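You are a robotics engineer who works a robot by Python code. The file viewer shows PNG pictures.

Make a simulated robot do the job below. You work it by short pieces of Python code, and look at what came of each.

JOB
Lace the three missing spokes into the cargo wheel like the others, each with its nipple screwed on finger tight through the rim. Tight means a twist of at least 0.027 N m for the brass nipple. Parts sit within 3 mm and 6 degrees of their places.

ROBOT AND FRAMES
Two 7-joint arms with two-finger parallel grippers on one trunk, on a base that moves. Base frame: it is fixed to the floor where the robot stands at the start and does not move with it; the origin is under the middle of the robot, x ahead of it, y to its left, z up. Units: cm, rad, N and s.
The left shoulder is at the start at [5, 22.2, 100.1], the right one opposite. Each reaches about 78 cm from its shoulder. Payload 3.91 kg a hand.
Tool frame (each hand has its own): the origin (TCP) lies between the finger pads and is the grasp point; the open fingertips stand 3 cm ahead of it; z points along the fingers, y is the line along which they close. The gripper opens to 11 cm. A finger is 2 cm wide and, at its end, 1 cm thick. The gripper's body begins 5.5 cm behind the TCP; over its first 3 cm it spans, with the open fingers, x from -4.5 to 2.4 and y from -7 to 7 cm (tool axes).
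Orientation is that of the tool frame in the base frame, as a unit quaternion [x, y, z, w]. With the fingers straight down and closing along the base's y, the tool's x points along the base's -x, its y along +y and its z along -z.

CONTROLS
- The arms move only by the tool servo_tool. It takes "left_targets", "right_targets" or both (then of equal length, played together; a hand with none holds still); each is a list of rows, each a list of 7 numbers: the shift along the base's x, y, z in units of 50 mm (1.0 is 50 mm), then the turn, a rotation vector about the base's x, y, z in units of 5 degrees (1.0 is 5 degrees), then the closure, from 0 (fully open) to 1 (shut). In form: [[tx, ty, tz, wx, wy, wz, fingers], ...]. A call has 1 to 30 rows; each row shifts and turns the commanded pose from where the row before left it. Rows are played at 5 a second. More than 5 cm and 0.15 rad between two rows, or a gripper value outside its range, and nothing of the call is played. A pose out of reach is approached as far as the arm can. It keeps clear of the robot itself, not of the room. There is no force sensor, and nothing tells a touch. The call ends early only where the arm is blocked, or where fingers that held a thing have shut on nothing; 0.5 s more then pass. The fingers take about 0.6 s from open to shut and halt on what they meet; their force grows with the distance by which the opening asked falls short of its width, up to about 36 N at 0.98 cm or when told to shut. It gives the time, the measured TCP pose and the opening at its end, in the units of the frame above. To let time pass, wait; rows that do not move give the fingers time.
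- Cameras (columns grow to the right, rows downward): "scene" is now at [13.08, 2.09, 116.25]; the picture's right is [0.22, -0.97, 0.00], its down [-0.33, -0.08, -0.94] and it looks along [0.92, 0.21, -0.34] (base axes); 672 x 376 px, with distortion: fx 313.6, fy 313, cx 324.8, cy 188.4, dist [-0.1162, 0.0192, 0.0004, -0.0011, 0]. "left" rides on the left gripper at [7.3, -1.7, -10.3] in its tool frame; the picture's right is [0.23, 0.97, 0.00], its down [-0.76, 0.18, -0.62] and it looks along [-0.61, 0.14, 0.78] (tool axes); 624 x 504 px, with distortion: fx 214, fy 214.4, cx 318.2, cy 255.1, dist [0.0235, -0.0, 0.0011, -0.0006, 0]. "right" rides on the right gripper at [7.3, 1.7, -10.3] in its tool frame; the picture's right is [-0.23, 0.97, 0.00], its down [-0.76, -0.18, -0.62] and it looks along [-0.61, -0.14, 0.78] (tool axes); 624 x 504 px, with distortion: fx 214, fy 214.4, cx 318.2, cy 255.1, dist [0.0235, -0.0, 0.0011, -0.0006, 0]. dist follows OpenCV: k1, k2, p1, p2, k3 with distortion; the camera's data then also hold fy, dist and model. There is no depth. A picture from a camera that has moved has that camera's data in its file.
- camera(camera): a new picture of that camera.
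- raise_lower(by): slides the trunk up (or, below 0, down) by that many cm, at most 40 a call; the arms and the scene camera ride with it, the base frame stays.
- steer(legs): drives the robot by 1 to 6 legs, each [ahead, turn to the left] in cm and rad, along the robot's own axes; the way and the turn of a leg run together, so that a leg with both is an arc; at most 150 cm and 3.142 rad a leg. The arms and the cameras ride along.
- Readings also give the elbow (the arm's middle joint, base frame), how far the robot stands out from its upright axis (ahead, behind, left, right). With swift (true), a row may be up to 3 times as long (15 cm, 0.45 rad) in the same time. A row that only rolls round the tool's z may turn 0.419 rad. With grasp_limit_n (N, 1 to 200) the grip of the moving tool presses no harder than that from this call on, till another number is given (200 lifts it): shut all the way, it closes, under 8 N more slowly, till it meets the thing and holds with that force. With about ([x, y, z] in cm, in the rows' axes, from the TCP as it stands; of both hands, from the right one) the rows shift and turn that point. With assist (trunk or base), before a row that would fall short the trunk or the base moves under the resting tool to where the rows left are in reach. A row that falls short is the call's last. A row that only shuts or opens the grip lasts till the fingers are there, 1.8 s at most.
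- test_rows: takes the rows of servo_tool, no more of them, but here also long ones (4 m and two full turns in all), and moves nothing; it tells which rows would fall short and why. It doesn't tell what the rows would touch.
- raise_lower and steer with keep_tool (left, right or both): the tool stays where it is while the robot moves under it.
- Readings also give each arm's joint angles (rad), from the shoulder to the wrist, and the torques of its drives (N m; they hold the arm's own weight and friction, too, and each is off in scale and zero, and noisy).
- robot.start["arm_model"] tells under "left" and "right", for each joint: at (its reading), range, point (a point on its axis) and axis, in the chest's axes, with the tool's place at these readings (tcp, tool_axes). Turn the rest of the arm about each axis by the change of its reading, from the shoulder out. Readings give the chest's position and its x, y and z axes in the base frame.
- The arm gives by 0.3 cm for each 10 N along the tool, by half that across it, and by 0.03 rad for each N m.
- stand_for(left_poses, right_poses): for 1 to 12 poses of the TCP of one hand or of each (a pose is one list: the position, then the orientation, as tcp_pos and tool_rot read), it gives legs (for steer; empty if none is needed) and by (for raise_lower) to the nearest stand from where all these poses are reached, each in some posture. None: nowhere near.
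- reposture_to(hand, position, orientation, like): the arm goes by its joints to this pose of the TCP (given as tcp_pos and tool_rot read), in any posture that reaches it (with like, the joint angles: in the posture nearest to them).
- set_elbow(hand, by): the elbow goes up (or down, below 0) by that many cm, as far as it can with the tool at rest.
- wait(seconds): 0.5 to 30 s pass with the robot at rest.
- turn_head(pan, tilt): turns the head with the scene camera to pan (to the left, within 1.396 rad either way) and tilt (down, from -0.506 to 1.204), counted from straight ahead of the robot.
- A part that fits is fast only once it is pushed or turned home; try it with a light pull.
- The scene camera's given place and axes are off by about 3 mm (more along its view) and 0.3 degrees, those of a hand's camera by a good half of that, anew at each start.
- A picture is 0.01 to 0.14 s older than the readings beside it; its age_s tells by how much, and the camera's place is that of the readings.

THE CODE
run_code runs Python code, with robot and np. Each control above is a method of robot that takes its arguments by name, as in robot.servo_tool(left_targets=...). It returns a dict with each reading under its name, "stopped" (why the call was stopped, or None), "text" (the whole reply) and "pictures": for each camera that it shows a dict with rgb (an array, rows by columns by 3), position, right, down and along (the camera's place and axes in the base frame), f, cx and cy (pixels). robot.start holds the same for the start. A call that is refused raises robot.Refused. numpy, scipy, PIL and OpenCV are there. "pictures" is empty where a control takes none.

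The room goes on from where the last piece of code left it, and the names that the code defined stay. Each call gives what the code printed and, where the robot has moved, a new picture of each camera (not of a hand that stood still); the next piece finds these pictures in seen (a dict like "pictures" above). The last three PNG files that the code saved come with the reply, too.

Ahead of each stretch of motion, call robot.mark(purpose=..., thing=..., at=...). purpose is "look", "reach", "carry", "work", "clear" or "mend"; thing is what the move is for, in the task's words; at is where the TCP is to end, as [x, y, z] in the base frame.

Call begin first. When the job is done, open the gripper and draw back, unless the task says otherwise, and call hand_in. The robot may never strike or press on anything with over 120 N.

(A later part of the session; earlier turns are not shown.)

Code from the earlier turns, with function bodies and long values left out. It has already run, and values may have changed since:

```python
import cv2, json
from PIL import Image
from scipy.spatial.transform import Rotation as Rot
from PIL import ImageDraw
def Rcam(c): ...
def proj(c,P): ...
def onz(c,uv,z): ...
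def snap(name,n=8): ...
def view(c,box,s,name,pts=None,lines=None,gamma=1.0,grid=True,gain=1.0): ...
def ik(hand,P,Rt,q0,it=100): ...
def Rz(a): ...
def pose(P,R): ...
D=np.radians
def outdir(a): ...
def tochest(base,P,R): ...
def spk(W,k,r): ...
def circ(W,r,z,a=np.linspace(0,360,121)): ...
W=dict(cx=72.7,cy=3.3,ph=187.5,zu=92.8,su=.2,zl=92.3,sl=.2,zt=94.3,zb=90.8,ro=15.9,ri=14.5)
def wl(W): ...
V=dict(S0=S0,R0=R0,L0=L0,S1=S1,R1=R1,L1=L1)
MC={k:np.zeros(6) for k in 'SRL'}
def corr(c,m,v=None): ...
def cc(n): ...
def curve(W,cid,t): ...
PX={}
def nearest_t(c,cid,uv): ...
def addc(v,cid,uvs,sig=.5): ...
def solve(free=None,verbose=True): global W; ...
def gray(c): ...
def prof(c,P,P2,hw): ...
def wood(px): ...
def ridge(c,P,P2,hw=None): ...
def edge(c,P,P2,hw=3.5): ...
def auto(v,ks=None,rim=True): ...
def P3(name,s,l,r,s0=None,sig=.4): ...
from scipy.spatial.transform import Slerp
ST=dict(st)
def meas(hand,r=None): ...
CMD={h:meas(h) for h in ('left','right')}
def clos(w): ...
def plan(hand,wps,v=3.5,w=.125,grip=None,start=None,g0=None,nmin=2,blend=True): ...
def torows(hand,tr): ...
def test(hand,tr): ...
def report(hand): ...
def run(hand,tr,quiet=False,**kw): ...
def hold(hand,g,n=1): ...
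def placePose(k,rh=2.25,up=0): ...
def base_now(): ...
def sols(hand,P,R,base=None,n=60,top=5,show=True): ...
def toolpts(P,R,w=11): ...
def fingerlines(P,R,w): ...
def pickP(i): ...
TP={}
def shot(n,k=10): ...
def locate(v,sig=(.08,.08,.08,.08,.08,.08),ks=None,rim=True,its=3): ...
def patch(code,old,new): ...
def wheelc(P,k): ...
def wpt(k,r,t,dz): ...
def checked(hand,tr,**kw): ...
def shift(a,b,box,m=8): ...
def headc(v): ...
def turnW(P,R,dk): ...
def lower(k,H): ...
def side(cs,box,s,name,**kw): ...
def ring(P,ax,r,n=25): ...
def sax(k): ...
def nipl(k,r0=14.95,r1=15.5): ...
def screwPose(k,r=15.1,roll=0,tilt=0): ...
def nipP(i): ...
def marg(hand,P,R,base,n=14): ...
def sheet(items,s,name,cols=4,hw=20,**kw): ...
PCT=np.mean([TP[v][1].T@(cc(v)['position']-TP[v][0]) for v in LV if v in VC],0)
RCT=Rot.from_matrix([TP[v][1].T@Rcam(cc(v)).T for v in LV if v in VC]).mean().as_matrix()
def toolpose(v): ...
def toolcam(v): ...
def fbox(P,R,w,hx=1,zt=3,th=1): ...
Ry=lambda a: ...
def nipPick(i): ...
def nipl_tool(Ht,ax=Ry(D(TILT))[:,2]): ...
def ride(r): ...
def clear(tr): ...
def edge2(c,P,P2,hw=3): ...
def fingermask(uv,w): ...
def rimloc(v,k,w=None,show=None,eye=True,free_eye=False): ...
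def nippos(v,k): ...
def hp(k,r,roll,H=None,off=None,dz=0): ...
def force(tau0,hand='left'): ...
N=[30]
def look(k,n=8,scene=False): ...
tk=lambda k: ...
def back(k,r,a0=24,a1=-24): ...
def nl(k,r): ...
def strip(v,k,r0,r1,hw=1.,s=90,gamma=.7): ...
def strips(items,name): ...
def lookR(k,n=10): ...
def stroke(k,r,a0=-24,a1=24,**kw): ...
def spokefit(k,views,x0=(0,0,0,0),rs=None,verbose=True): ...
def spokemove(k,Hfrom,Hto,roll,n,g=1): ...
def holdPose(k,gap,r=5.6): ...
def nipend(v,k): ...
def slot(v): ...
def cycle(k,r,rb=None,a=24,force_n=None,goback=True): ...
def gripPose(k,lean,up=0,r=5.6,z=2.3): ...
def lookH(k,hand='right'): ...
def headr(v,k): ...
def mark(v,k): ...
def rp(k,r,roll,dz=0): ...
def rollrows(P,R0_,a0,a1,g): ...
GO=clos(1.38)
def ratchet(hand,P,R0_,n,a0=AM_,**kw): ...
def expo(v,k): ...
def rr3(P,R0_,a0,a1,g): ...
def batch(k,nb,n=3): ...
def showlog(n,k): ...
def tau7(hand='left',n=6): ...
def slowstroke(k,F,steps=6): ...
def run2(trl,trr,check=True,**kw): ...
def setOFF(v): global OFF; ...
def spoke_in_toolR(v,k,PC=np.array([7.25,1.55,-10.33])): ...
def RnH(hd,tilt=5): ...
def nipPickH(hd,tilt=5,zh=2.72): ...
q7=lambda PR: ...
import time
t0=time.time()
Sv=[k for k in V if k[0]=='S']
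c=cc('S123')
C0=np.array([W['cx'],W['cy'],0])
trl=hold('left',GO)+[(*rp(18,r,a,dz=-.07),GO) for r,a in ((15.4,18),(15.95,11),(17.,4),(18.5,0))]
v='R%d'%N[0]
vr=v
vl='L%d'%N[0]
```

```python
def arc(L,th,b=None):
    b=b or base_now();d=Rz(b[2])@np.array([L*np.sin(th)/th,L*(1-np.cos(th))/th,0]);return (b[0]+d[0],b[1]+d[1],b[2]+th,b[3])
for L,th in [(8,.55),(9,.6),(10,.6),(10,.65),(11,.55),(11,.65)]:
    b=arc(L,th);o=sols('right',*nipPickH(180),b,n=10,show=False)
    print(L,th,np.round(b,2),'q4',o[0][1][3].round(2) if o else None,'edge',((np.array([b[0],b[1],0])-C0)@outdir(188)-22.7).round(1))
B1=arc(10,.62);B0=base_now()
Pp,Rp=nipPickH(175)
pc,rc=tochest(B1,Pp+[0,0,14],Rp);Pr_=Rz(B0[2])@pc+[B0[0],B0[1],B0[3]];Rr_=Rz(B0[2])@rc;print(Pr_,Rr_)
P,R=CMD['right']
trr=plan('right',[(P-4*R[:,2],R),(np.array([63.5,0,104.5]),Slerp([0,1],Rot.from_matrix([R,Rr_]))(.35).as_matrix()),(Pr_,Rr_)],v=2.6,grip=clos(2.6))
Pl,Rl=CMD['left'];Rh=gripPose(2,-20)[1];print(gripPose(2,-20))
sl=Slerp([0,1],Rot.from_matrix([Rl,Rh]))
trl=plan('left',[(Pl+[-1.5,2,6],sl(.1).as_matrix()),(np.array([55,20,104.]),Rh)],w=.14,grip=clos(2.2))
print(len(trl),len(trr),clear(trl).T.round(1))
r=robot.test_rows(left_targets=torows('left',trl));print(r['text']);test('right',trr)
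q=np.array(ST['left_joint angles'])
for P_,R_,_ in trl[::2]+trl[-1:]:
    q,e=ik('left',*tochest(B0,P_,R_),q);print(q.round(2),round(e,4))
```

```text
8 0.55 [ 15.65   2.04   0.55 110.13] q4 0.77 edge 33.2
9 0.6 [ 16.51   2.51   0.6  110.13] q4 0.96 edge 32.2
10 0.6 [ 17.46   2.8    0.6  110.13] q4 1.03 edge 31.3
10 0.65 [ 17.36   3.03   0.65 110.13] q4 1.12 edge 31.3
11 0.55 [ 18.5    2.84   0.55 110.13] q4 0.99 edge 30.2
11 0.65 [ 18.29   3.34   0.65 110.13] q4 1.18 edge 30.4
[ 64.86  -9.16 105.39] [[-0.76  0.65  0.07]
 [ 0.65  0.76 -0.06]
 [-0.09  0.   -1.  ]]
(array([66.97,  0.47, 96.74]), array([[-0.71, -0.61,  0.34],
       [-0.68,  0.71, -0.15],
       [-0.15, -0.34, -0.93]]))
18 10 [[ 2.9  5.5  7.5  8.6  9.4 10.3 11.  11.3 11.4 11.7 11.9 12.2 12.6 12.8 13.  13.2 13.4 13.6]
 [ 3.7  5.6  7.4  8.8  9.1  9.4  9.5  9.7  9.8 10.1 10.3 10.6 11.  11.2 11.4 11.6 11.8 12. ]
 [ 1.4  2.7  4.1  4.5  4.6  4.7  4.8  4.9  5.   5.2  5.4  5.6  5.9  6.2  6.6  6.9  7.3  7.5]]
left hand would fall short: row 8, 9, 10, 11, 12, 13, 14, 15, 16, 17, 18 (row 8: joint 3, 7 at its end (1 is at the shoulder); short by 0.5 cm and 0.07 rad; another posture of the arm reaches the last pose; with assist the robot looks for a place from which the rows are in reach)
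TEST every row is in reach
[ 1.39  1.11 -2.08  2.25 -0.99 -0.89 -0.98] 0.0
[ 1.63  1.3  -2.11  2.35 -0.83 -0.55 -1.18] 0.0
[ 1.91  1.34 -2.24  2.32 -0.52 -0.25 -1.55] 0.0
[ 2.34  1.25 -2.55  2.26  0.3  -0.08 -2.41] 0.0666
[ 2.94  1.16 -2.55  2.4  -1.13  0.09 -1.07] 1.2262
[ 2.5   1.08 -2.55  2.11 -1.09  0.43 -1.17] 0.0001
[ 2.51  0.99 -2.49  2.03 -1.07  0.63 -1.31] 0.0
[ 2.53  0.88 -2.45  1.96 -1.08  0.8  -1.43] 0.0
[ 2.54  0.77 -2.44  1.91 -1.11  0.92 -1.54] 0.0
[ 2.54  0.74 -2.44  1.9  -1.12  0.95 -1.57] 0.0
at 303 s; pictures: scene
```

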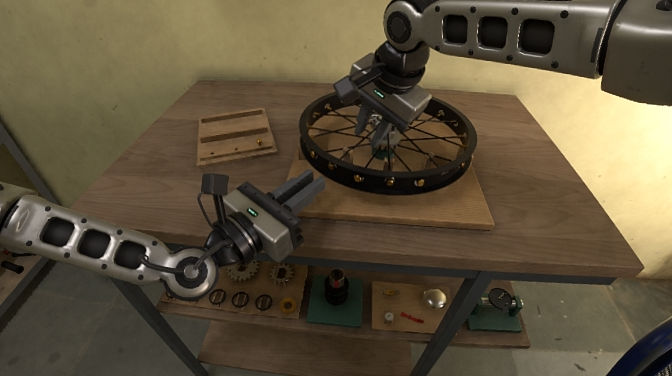

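```python
mid=sl(.42).as_matrix();Pe_=np.array([57,18,104.])
for nm,rv in [('x+',[20,0,0]),('x-',[-20,0,0]),('y+',[0,20,0]),('y-',[0,-20,0]),('x+10',[10,0,0]),('x-10',[-10,0,0]),('x+y+',[15,15,0]),('x-y-',[-15,-15,0]),('x+y-',[15,-15,0]),('x-y+',[-15,15,0])]:
    t_=plan('left',[(Pl+[-1.5,2,5],sl(.08).as_matrix()),(np.array([53,17,100.5]),mid@Rot.from_rotvec(D(np.array(rv))).as_matrix()),(Pe_,Rh)],w=.14,grip=clos(2.2))
    r=robot.test_rows(left_targets=torows('left',t_+plan('left',[gripPose(2,-20,6),gripPose(2,-20)],start=t_[-1][:2])));
    q=np.array(ST['left_joint angles']);m6=9
    for P_,R_,_ in t_:
        q,e=ik('left',*tochest(B0,P_,R_),q);m6=min(m6,abs(q[5]))
    print(nm,len(t_),r['text'][:110],q.round(2),round(m6,2))
```

```text
x+ 18 left hand would fall short: row 11, 12, 13, 14, 15, 16, 17, 18, 25, 26, 27 (row 11: joint 3, 7 at its end (1 i [ 2.47  0.66 -2.39  1.81 -1.09  0.95 -1.56] 0.03
x- 18 left hand would fall short: row 22, 23, 24, 25, 26 (row 22: the arm would meet the other arm; short by 2.4 cm  [ 2.43  0.69 -2.33  1.81 -1.14  0.98 -1.54] 0.06
y+ 19 left hand would fall short: row 23, 24, 25, 26, 27 (row 23: the arm would meet the other arm; short by 2.5 cm  [ 2.95  0.11 -2.55  2.03 -2.84 -0.65  0.66] 0.24
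y- 18 left hand would fall short: row 10, 11, 12, 13, 14, 15, 16, 17, 18, 24, 25, 26, 27 (row 10: joint 3, 7 at its  [ 1.78  0.85 -1.45  1.81  1.57 -1.48 -2.98] 0.38
x+10 18 left hand would fall short: row 10, 11, 12, 13, 14, 15, 16, 17, 18, 25, 26, 27 (row 10: joint 3, 7 at its end  [ 2.47  0.66 -2.39  1.81 -1.09  0.95 -1.56] 0.04
x-10 18 left hand would fall short: row 22, 23, 24, 25, 26 (row 22: the arm would meet the other arm; short by 2.4 cm  [ 2.55  0.59 -2.51  1.81 -0.98  0.86 -1.63] 0.05
x+y+ 18 left hand would fall short: row 22, 23, 24, 25, 26 (row 22: the arm would meet the other arm; short by 2.4 cm  [ 2.4   0.71 -2.29  1.81 -1.17  1.02 -1.52] 0.01
x-y- 18 left hand would fall short: row 8, 9, 10, 11, 12, 13, 14, 15, 16, 17, 18, 25, 26, 27 (row 8: joint 3, 7 at its [ 2.42  0.7  -2.31  1.81 -1.15  1.   -1.53] 0.02
x+y- 19 left hand would fall short: row 12, 13, 14, 15, 16, 17, 18, 19, 25, 27, 28 (row 12: joint 3, 7 at its end (1 i [ 2.47  0.67 -2.38  1.81 -1.1   0.95 -1.56] 0.01
x-y+ 19 left hand would fall short: row 23, 24, 25, 26, 27 (row 23: the arm would meet the other arm; short by 2.5 cm  [ 2.95  0.11 -2.55  2.03 -2.84 -0.65  0.66] 0.16
at 303 s; pictures: scene
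```

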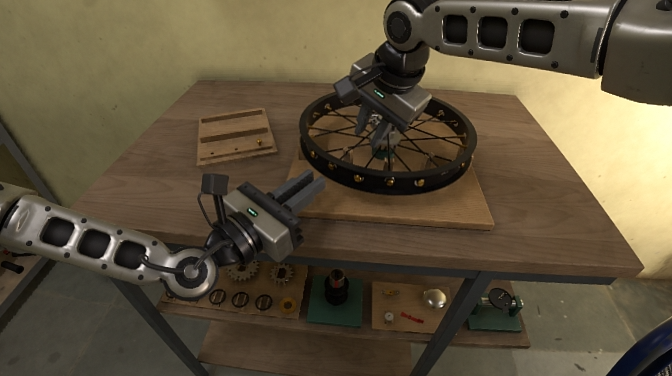

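```python
ps=robot.start['pictures']
side([ps['left'],ps['right']],(0,0,624,300),1.3,'a.png',gamma=.6)
```

```text
at 303 s; pictures: a.png
```

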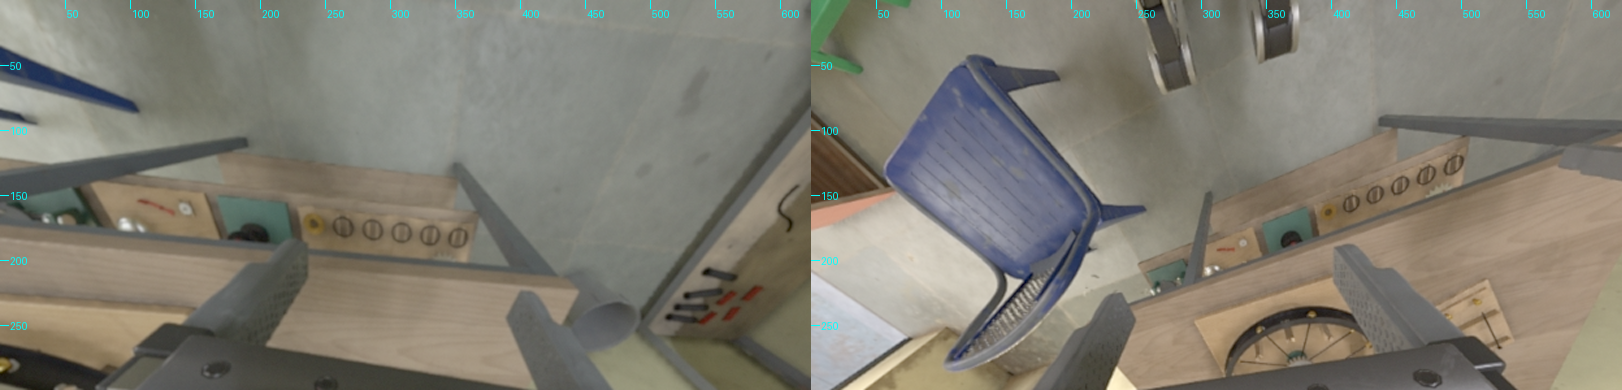

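```python
c=ps['right']
for nm,uv,z in [('wheelR front r',(267,71),8),('wheelR front l',(295,66),8),('wheelL front r',(345,47),8),('wheelL front l',(374,39),8),('table leg R',(305,149),0),('table leg L',(438,93),0),('chair leg a',(190,58),0),('chair leg b',(256,160),0),('chair seat a',(140,48),44),('chair seat b',(222,160),44)]:
    print(nm,onz(c,uv,z).round(1))
c=ps['left']
for nm,uv,z in [('table leg R',(189,109),0),('table leg L',(352,126),0),('chair leg b',(105,82),0)]: print(nm,onz(c,uv,z).round(1))
view(ps['right'],(150,0,460,180),4,'a.png',gamma=.7)
```

```text
wheelR front r [[ 18.2 -22.3   8. ]]
wheelR front l [[19.4 -9.9  8. ]]
wheelL front r [[18.6 12.   8. ]]
wheelL front l [[19.1 23.8  8. ]]
table leg R [[ 53.3 -15.2   0. ]]
table leg L [[44.5 54.7  0. ]]
chair leg a [[  6.1 -55.6   0. ]]
chair leg b [[ 52.5 -44.5   0. ]]
chair seat a [[  8.1 -50.6  44. ]]
chair seat b [[ 41.  -43.1  44. ]]
table leg R [[ 53.1 -14.6   0. ]]
table leg L [[42.9 54.4  0. ]]
chair leg b [[ 51.9 -44.7   0. ]]
at 303 s; pictures: a.png
```

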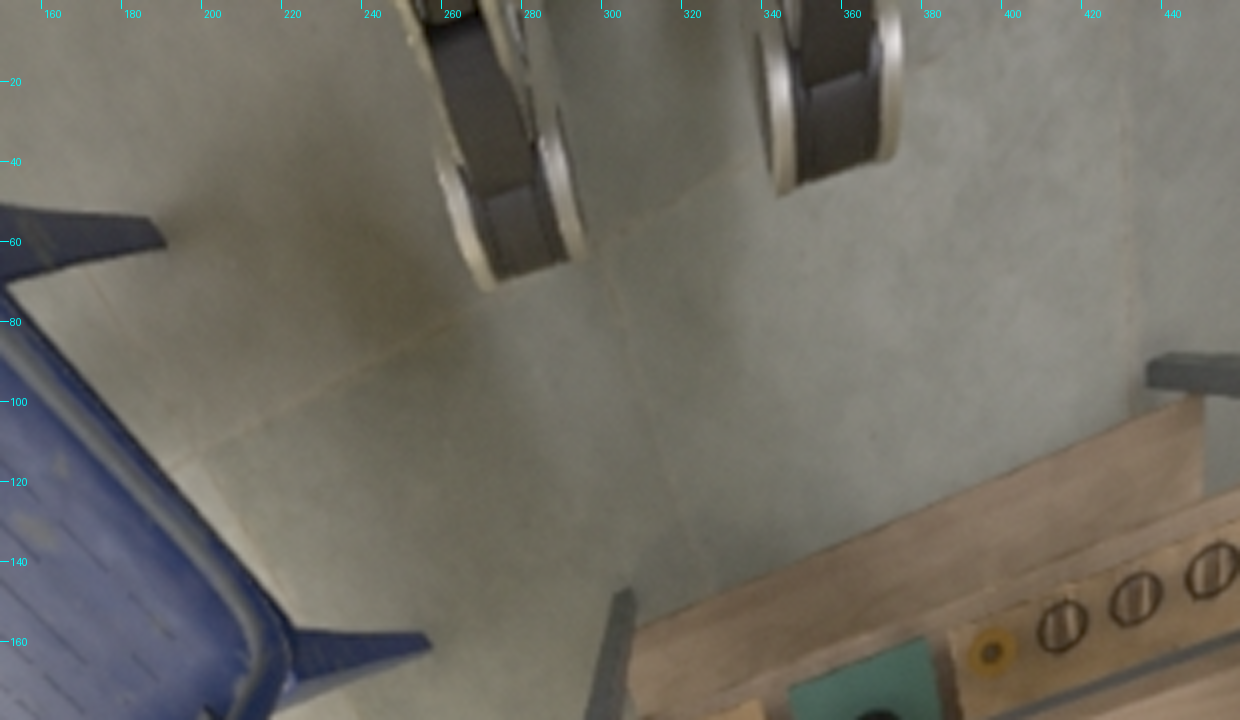

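```python
B1=arc(9.5,.62);B0=base_now()
Pp,Rp=nipPickH(175)
pc,rc=tochest(B1,Pp+[0,0,14],Rp);Pr_=Rz(B0[2])@pc+[B0[0],B0[1],B0[3]];Rr_=Rz(B0[2])@rc;print(Pr_)
P,R=CMD['right']
trr=plan('right',[(P-4*R[:,2],R),(np.array([64,0,104.5]),Slerp([0,1],Rot.from_matrix([R,Rr_]))(.35).as_matrix()),(Pr_,Rr_)],v=1.6,grip=clos(2.6))
trl=plan('left',[(Pl+[-1.5,2,5],sl(.08).as_matrix()),(np.array([53,18,100.5]),mid@Rot.from_rotvec(D(np.array([-20,0,0]))).as_matrix()),(np.array([57,20,104.]),Rh)],w=.14,grip=clos(2.2))
print(len(trl),len(trr),clear(trl).min(0))
robot.mark(purpose='reach',thing='third nipple',at=Pp.tolist())
run2(trl,trr)
```

```text
[ 65.33  -9.31 105.39]
18 14 [2.94 3.75 1.5 ]
left t 306.7 pos [ 57.25  19.98 103.95] err [ 0.25 -0.02 -0.05] rot err [0.12 0.11 0.18] grip 2.17 
  q [2.295, 0.819, -2.135, 1.808, -1.274, 1.131, -1.529] tau [11.06, -3.1, 5.94, -3.02, -0.05, -0.24, -0.02] elbow [29.72, 42.69, 124.03] chest [8.01, -0.11, 110.17]
right t 306.7 pos [ 65.19  -9.53 105.56] err [-0.14 -0.22  0.17] rot err [ 0.27  0.01 -0.11] grip 2.36 
  q [2.039, 0.129, -2.032, 0.876, 2.089, -1.571, 1.349] tau [14.57, 0.57, 3.83, -2.76, -0.11, -0.11, -0.01] elbow [40.0, -24.48, 122.7] chest [8.01, -0.11, 110.17]
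at 307 s; pictures: scene, right, left
```

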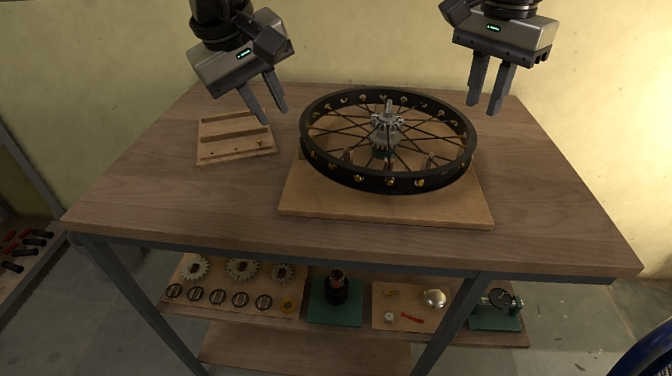

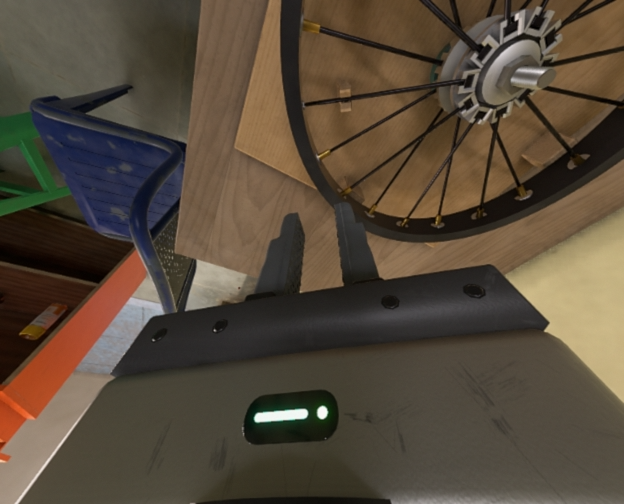

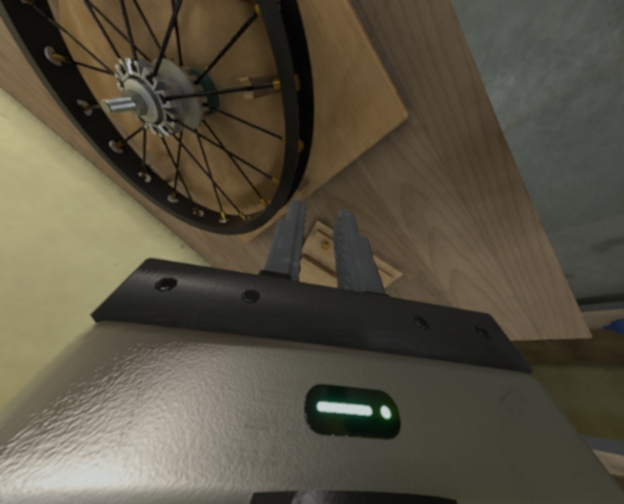

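```python
shot('R166');shot('L166');V['S166']=snap('scene',8);N[0]=167
for v_ in ('R166','L166','S166'): locate(v_,its=4,sig=(.2,.2,.2,.15,.15,.15))
strips([('R166',2),('R166',0),('R166',4),('L166',18),('L166',16)],'a.png')
r=robot.steer(legs=[[9.5,.62]]);ride(r);report('right')
shot('R167');V['S167']=snap('scene',8);N[0]=168
H=np.r_[PX['n2'][:2],88.68];zz=np.array([0,0,1.])
for v_,nm in (('R167','b.png'),('S167','c.png')):
    c=cc(v_);uv=proj(c,H)[0];print(uv);view(c,(uv[0]-25,uv[1]-20,uv[0]+25,uv[1]+20),12,nm,gamma=.7,lines=[ring(H+[0,0,s],zz,.55) for s in (-.21,.21)])
```

```text
R166 cam in tool [  7.07   1.64 -10.27]
L166 cam in tool [  7.38  -1.64 -10.46]
R166 153 med 0.06 [ 0.06 -0.18 -0.13  0.08 -0.16  0.  ] sd [0.03 0.04 0.02 0.08 0.05 0.05]
L166 176 med 0.09 [0.02 0.02 0.03 0.05 0.14 0.02] sd [0.02 0.04 0.03 0.07 0.04 0.04]
S166 203 med 0.12 [-0.05  0.05  0.01  0.05  0.01  0.01] sd [0.09 0.06 0.07 0.07 0.09 0.06]
None [17.21, 2.79, 0.611] [17.09, 2.85, 110.04]
right t 309.0 pos [ 69.31  27.92 105.5 ] err [0. 0. 0.] rot err [0. 0. 0.] grip 2.36 
  q [2.035, 0.131, -2.03, 0.874, 2.086, -1.571, 1.349] tau [14.65, 0.89, 3.88, -2.56, -0.11, -0.11, 0.0] elbow [57.24, 1.15, 122.66] chest [17.09, 2.85, 110.04]
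R167 cam in tool [  7.2    1.6  -10.32]
[320.05 147.52]
[452.77 180.75]
at 309 s; pictures: scene, right, left, a.png, b.png, c.png
```

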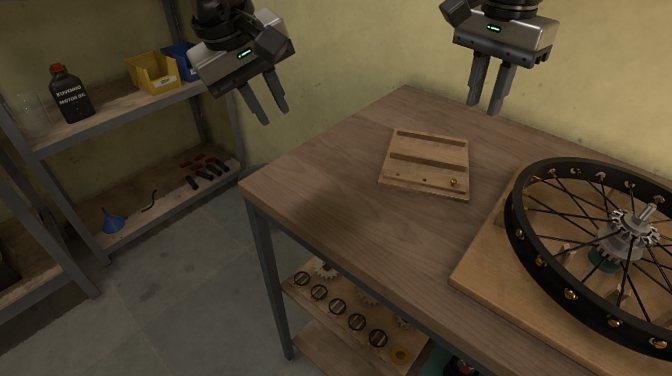

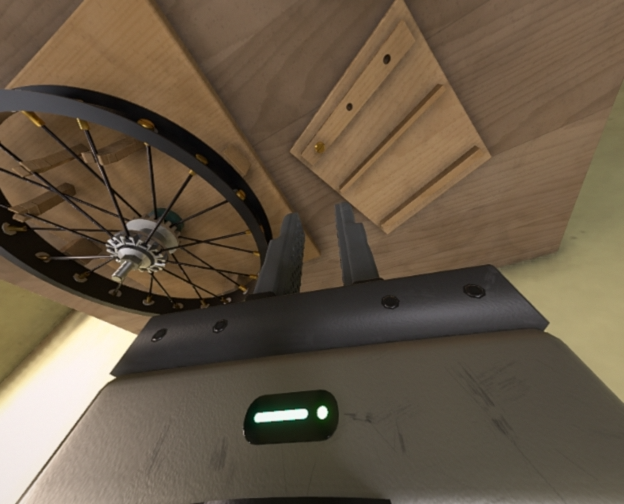

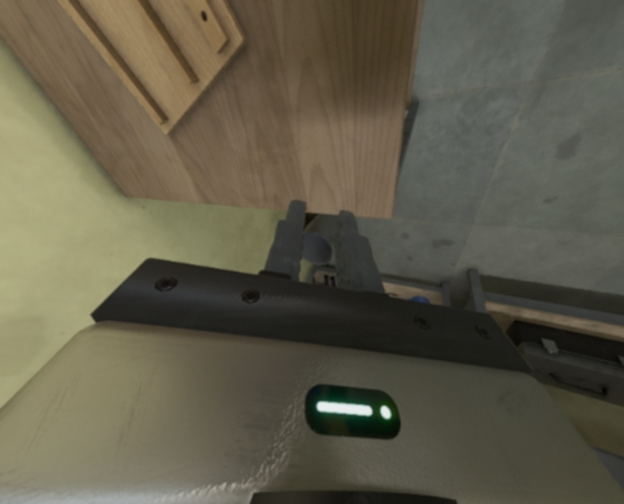

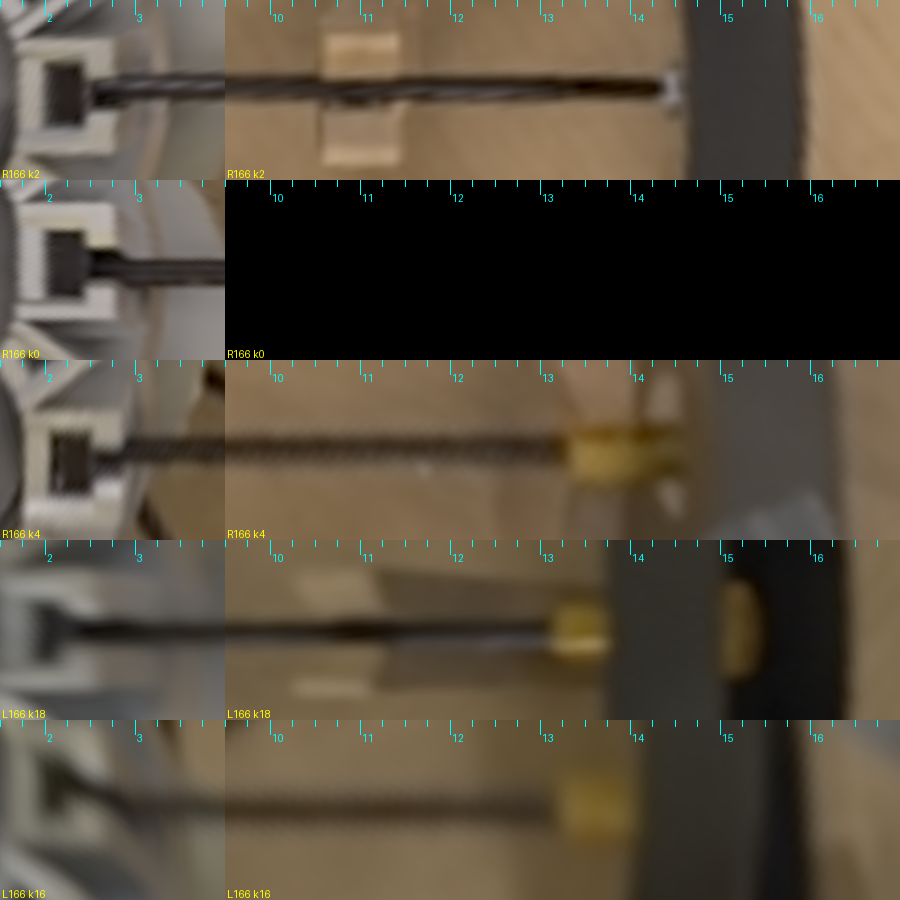

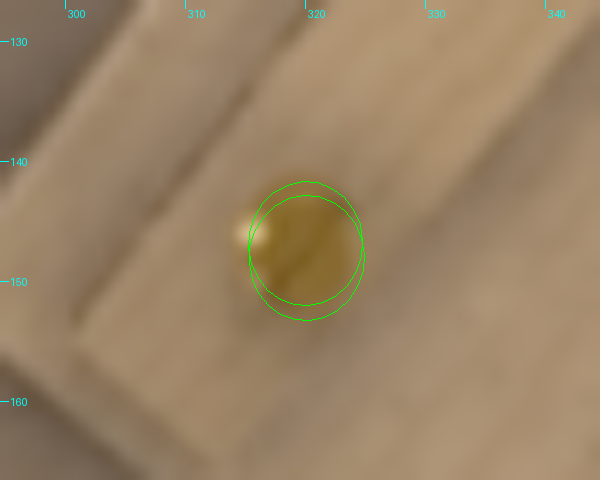

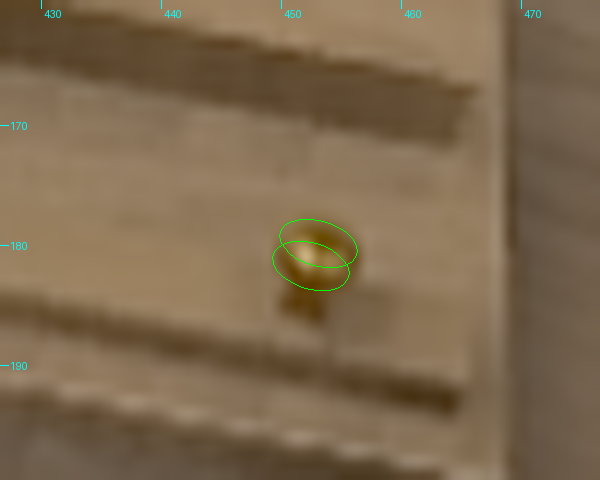

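```python
def calib(L):
    ks=[k for k in TP if k[0]==L and k in V]
    Rs=Rot.from_matrix([TP[k][1].T@Rcam(corr(V[k],MC[L])).T for k in ks]);ps=np.array([TP[k][1].T@(corr(V[k],MC[L])['position']-TP[k][0]) for k in ks])
    print(L,len(ks),ps.mean(0),ps.std(0));return ps.mean(0),Rs.mean().as_matrix()
pl_,rl_=calib('L');pr_,rr__=calib('R');print(np.degrees(Rot.from_matrix(rl_.T@RCT).as_rotvec()),PCT)
PC={'L':PCT,'R':np.array([7.25,1.62,-10.33])};RC={'L':RCT,'R':rr__}
def toolcam(v):
    d=dict(V[v]);d['position']=PC[v[0]];d['right'],d['down'],d['along']=RC[v[0]].T;return d
def toolpose(v):
    c=cc(v);R=Rcam(c).T@RC[v[0]].T;return c['position']-R@PC[v[0]],R
def rect(v,x,ys,zs,s=60,gain=1.):
    yy,zz_=np.meshgrid(np.arange(*ys,1/s),np.arange(zs[1],zs[0],-1/s));m=-1 if v[0]=='R' else 1
    uv=proj(toolcam(v),np.c_[np.full(yy.size,x),m*yy.ravel(),zz_.ravel()]).reshape(*yy.shape,2).astype(np.float32)
    a=cv2.remap(V[v]['rgbf'].astype(np.float32),uv[...,0],uv[...,1],cv2.INTER_CUBIC)
    im=Image.fromarray((255*np.clip(gain*a/255,0,1)**.7).astype(np.uint8));d=ImageDraw.Draw(im)
    for y in np.arange(np.ceil(ys[0]),ys[1],.5):
        for z in np.arange(np.ceil(zs[0]),zs[1],.5):
            X,Y=(y-ys[0])*s,(zs[1]-z)*s;e=2 if y%1==0 and z%1==0 else 1;d.ellipse([X-e,Y-e,X+e,Y+e],fill=(255,0,0) if y==0 or z==3 else (0,255,255))
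    return np.array(im)
Image.fromarray(np.hstack([rect(v_,.85,(-3,3),(-2,4),110) for v_ in ('L166','R167')])).save('a.png')
Image.fromarray(np.vstack([rect(v_,2.4,(-7,7),(-8,-4),90,1.8) for v_ in ('L166','R167')])).save('b.png')
```

```text
L 90 [  7.08  -1.71 -10.41] [0.1  0.08 0.08]
R 14 [  7.26   1.62 -10.28] [0.11 0.05 0.08]
[-0.01 -0.02  0.02] [  7.    -1.74 -10.35]
at 309 s; pictures: a.png, b.png
```

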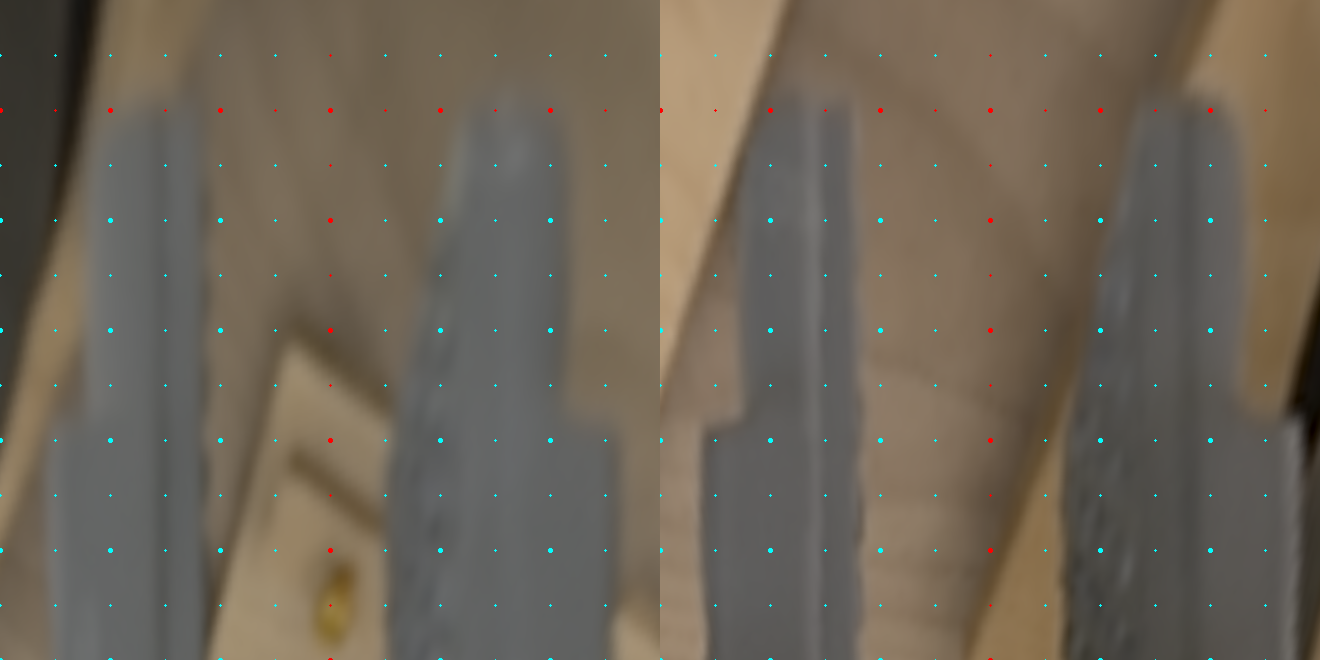

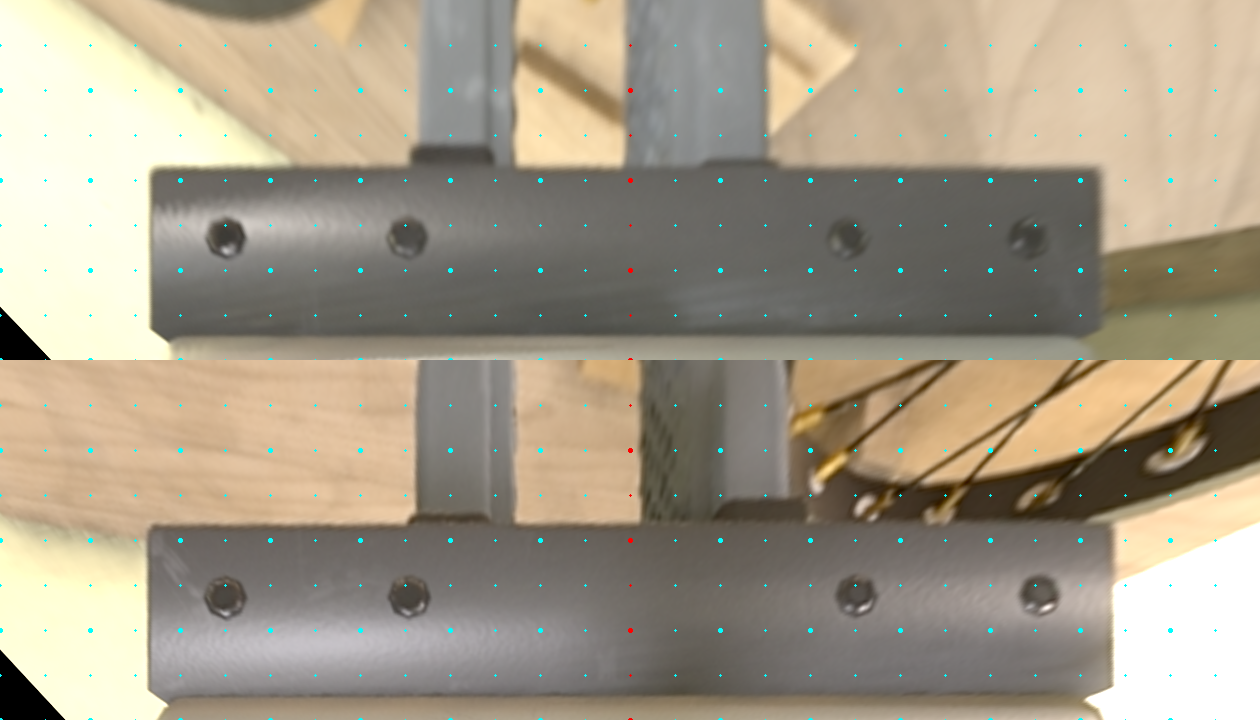

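```python
PC['R']=np.array([7.21,1.64,-10.30])
Pp,Rp=nipPickH(175,zh=2.66)
checked('right',plan('right',[(Pp+[0,0,1.2],Rp)],v=3.))
shot('R168');V['S168']=snap('scene',8);N[0]=169
P,R=toolpose('R168');Hp=R.T@(H-P);print('pred in tool',Hp,'by reading',meas('right')[1].T@(H-meas('right')[0]))
view(toolcam('R168'),(280,180,365,250),10,'a.png',gamma=.7,gain=1.3,lines=fbox(np.zeros(3),np.eye(3),ST['right_grip_width'])+nipl_tool(Hp))
c=cc('S168');uv=proj(c,H)[0];view(c,(uv[0]-25,uv[1]-25,uv[0]+25,uv[1]+15),14,'b.png',gamma=.7,lines=fbox(*meas('right'),ST['right_grip_width'])+[ring(H+[0,0,s],zz,.55) for s in (-.21,.21)])
view(toolcam('R168'),(295,185,340,230),16,'c.png',gamma=.7,gain=1.3)
```

```text
right t 310.7 pos [69.1  28.56 92.42] err [ 0.16  0.03 -0.11] rot err [ 0.1  -0.05  0.07] grip 2.36 
  q [1.85, 0.159, -2.098, 1.021, 1.984, -1.318, 1.447] tau [15.03, 0.78, 4.49, -2.14, -0.15, -0.03, 0.01] elbow [59.29, 1.52, 117.4] chest [17.11, 2.85, 109.99]
R168 cam in tool [  7.27   1.51 -10.44]
pred in tool [0.06 0.09 3.78] by reading [ 0.25 -0.05  3.73]
at 311 s; pictures: scene, right, a.png, b.png, c.png
```

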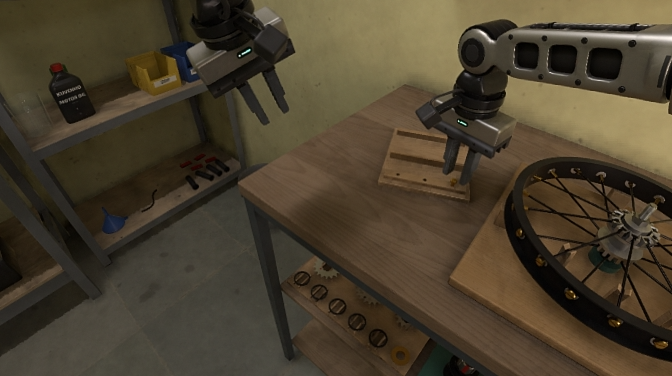

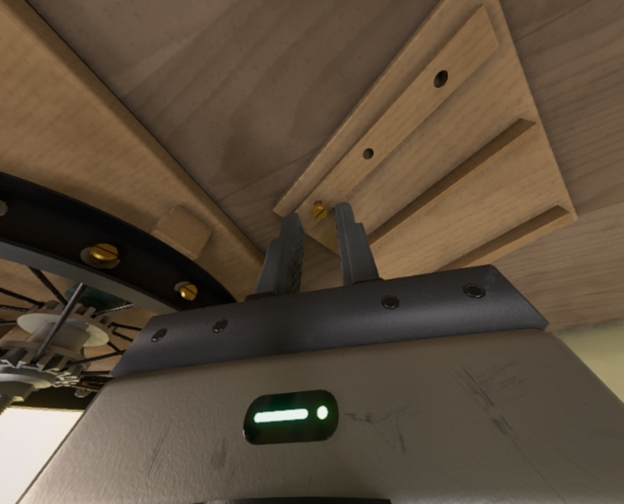

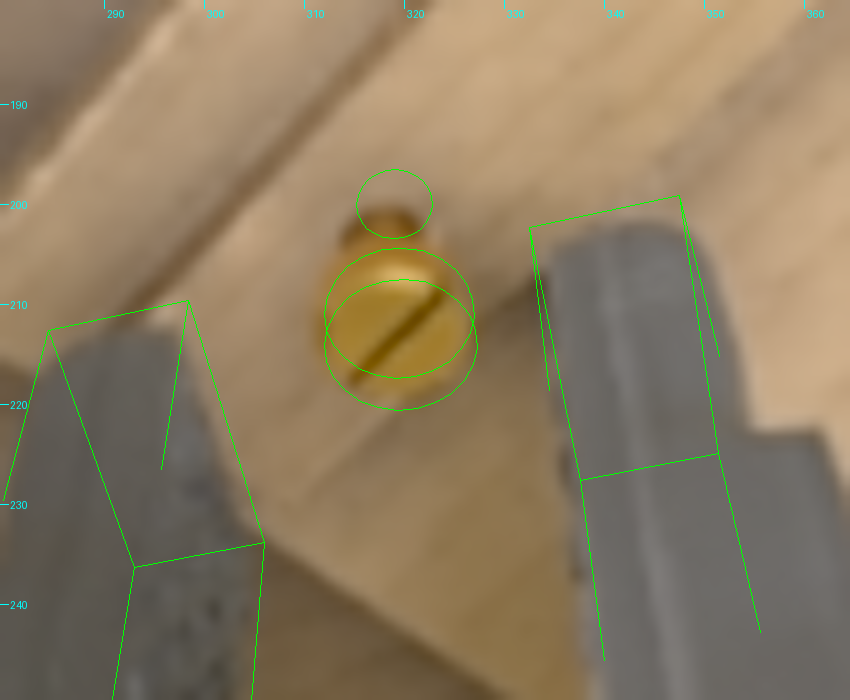

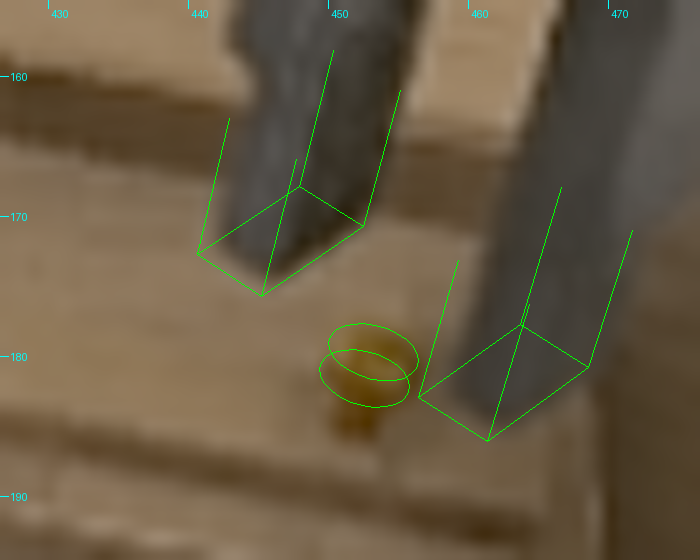

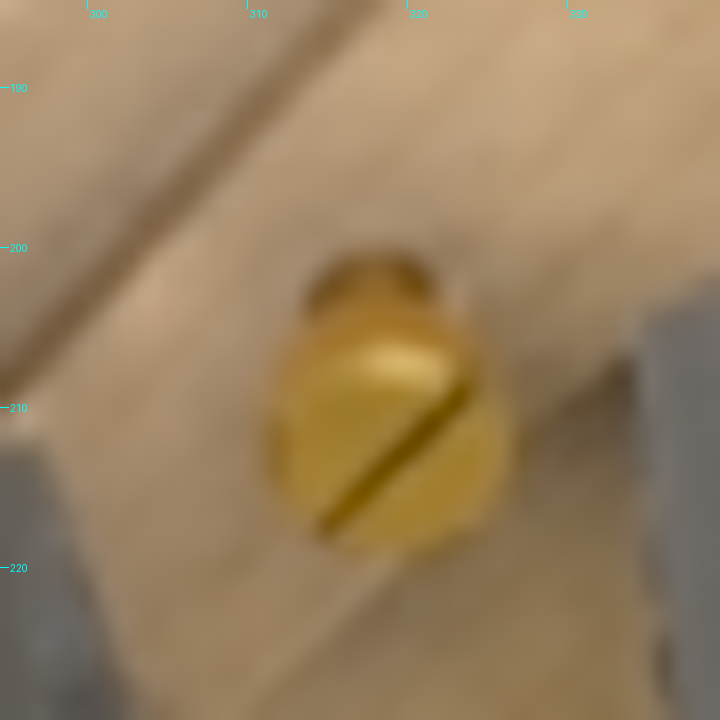

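```python
P,R=CMD['right'];P1=P+R@np.array([.19,.06,1.12])
run('right',[(P+(P1-P)*.6,R,clos(2.0)),(P1,R,clos(2.0))])
shot('R169');V['S169']=snap('scene',8);N[0]=170
P,R=toolpose('R169');Hp=R.T@(H-P);print('pred in tool',Hp,'by reading',meas('right')[1].T@(H-meas('right')[0]))
view(toolcam('R169'),(280,180,365,250),10,'a.png',gamma=.7,gain=1.3,lines=fbox(np.zeros(3),np.eye(3),ST['right_grip_width'])+nipl_tool(np.array([0,0,2.65])))
c=cc('S169');uv=proj(c,H)[0];view(c,(uv[0]-25,uv[1]-25,uv[0]+25,uv[1]+15),14,'b.png',gamma=.7,lines=fbox(*meas('right'),ST['right_grip_width'])+[ring(H+[0,0,s],zz,.55) for s in (-.21,.21)])
```

```text
right t 311.5 pos [68.94 28.67 91.45] err [0.09 0.07 0.05] rot err [ 0.11  0.18 -0.04] grip 1.93 
  q [1.831, 0.154, -2.1, 1.023, 1.972, -1.302, 1.456] tau [14.58, 0.04, 4.39, -2.42, -0.16, -0.05, 0.02] elbow [59.57, 1.7, 116.74] chest [17.11, 2.84, 109.99]
R169 cam in tool [  7.25   1.45 -10.26]
pred in tool [-0.1   0.04  2.7 ] by reading [-0.01 -0.14  2.78]
at 312 s; pictures: scene, right, a.png, b.png
```

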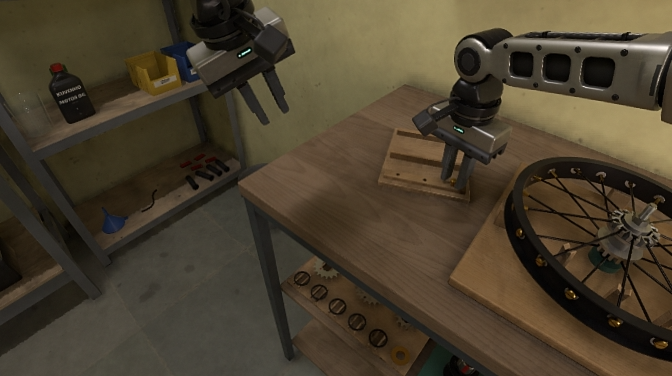

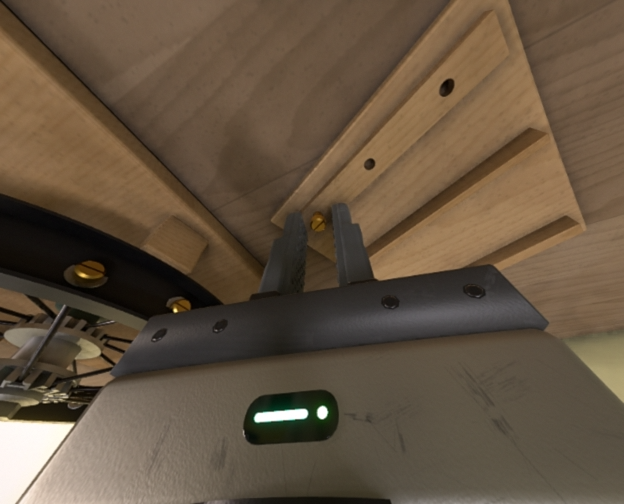

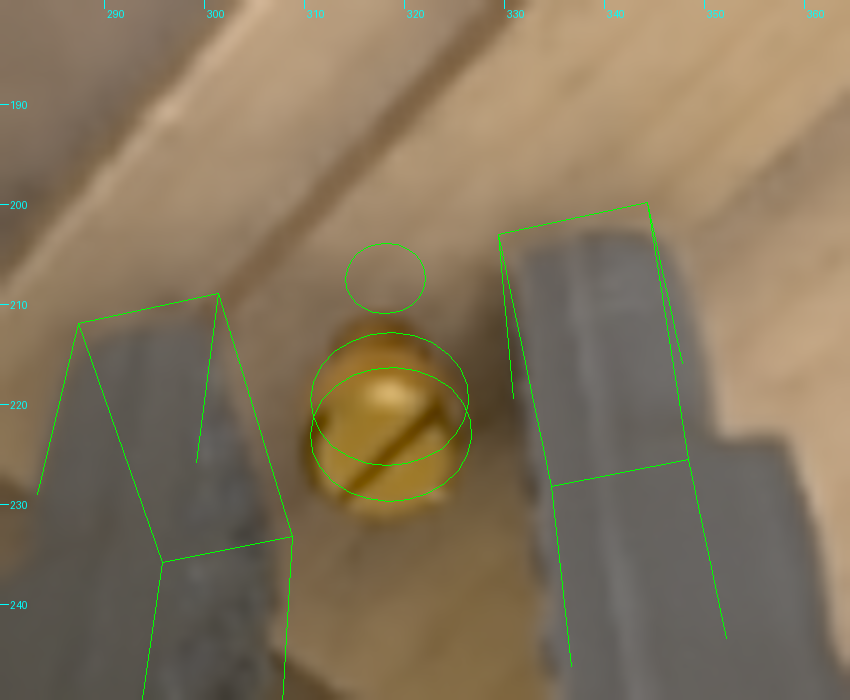

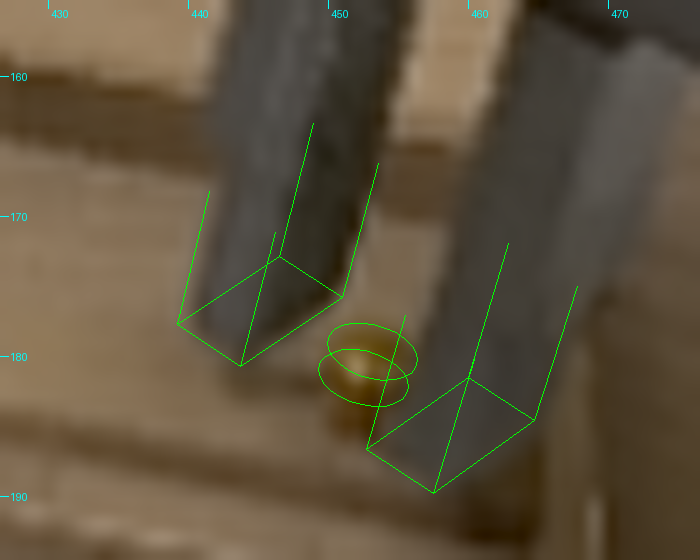

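```python
P,R=CMD['right'];P1=P+R@np.array([-.06,-.06,-.03])
run('right',[(P1,R,clos(1.6)),(P1,R,1.)],grasp_limit_n=14)
shot('R170');N[0]=171
view(toolcam('R170'),(280,180,365,250),10,'a.png',gamma=.7,gain=1.3,lines=nipl_tool(np.array([0,0,2.65])))
Image.fromarray(np.hstack([rect(v_,0,(-2,2),(0,6),130,1.4) for v_ in ('L113','R170')])).save('b.png')
```

```text
right t 312.7 pos [68.97 28.53 91.33] err [ 0.06 -0.   -0.1 ] rot err [ 0.11  0.18 -0.04] grip 0.98 
  q [1.831, 0.155, -2.1, 1.023, 1.97, -1.302, 1.454] tau [14.73, 0.48, 4.42, -2.35, -0.11, -0.13, -0.02] elbow [59.05, 1.73, 116.74] chest [17.11, 2.84, 109.99]
R170 cam in tool [  7.14   1.53 -10.34]
at 313 s; pictures: scene, right, a.png, b.png
```

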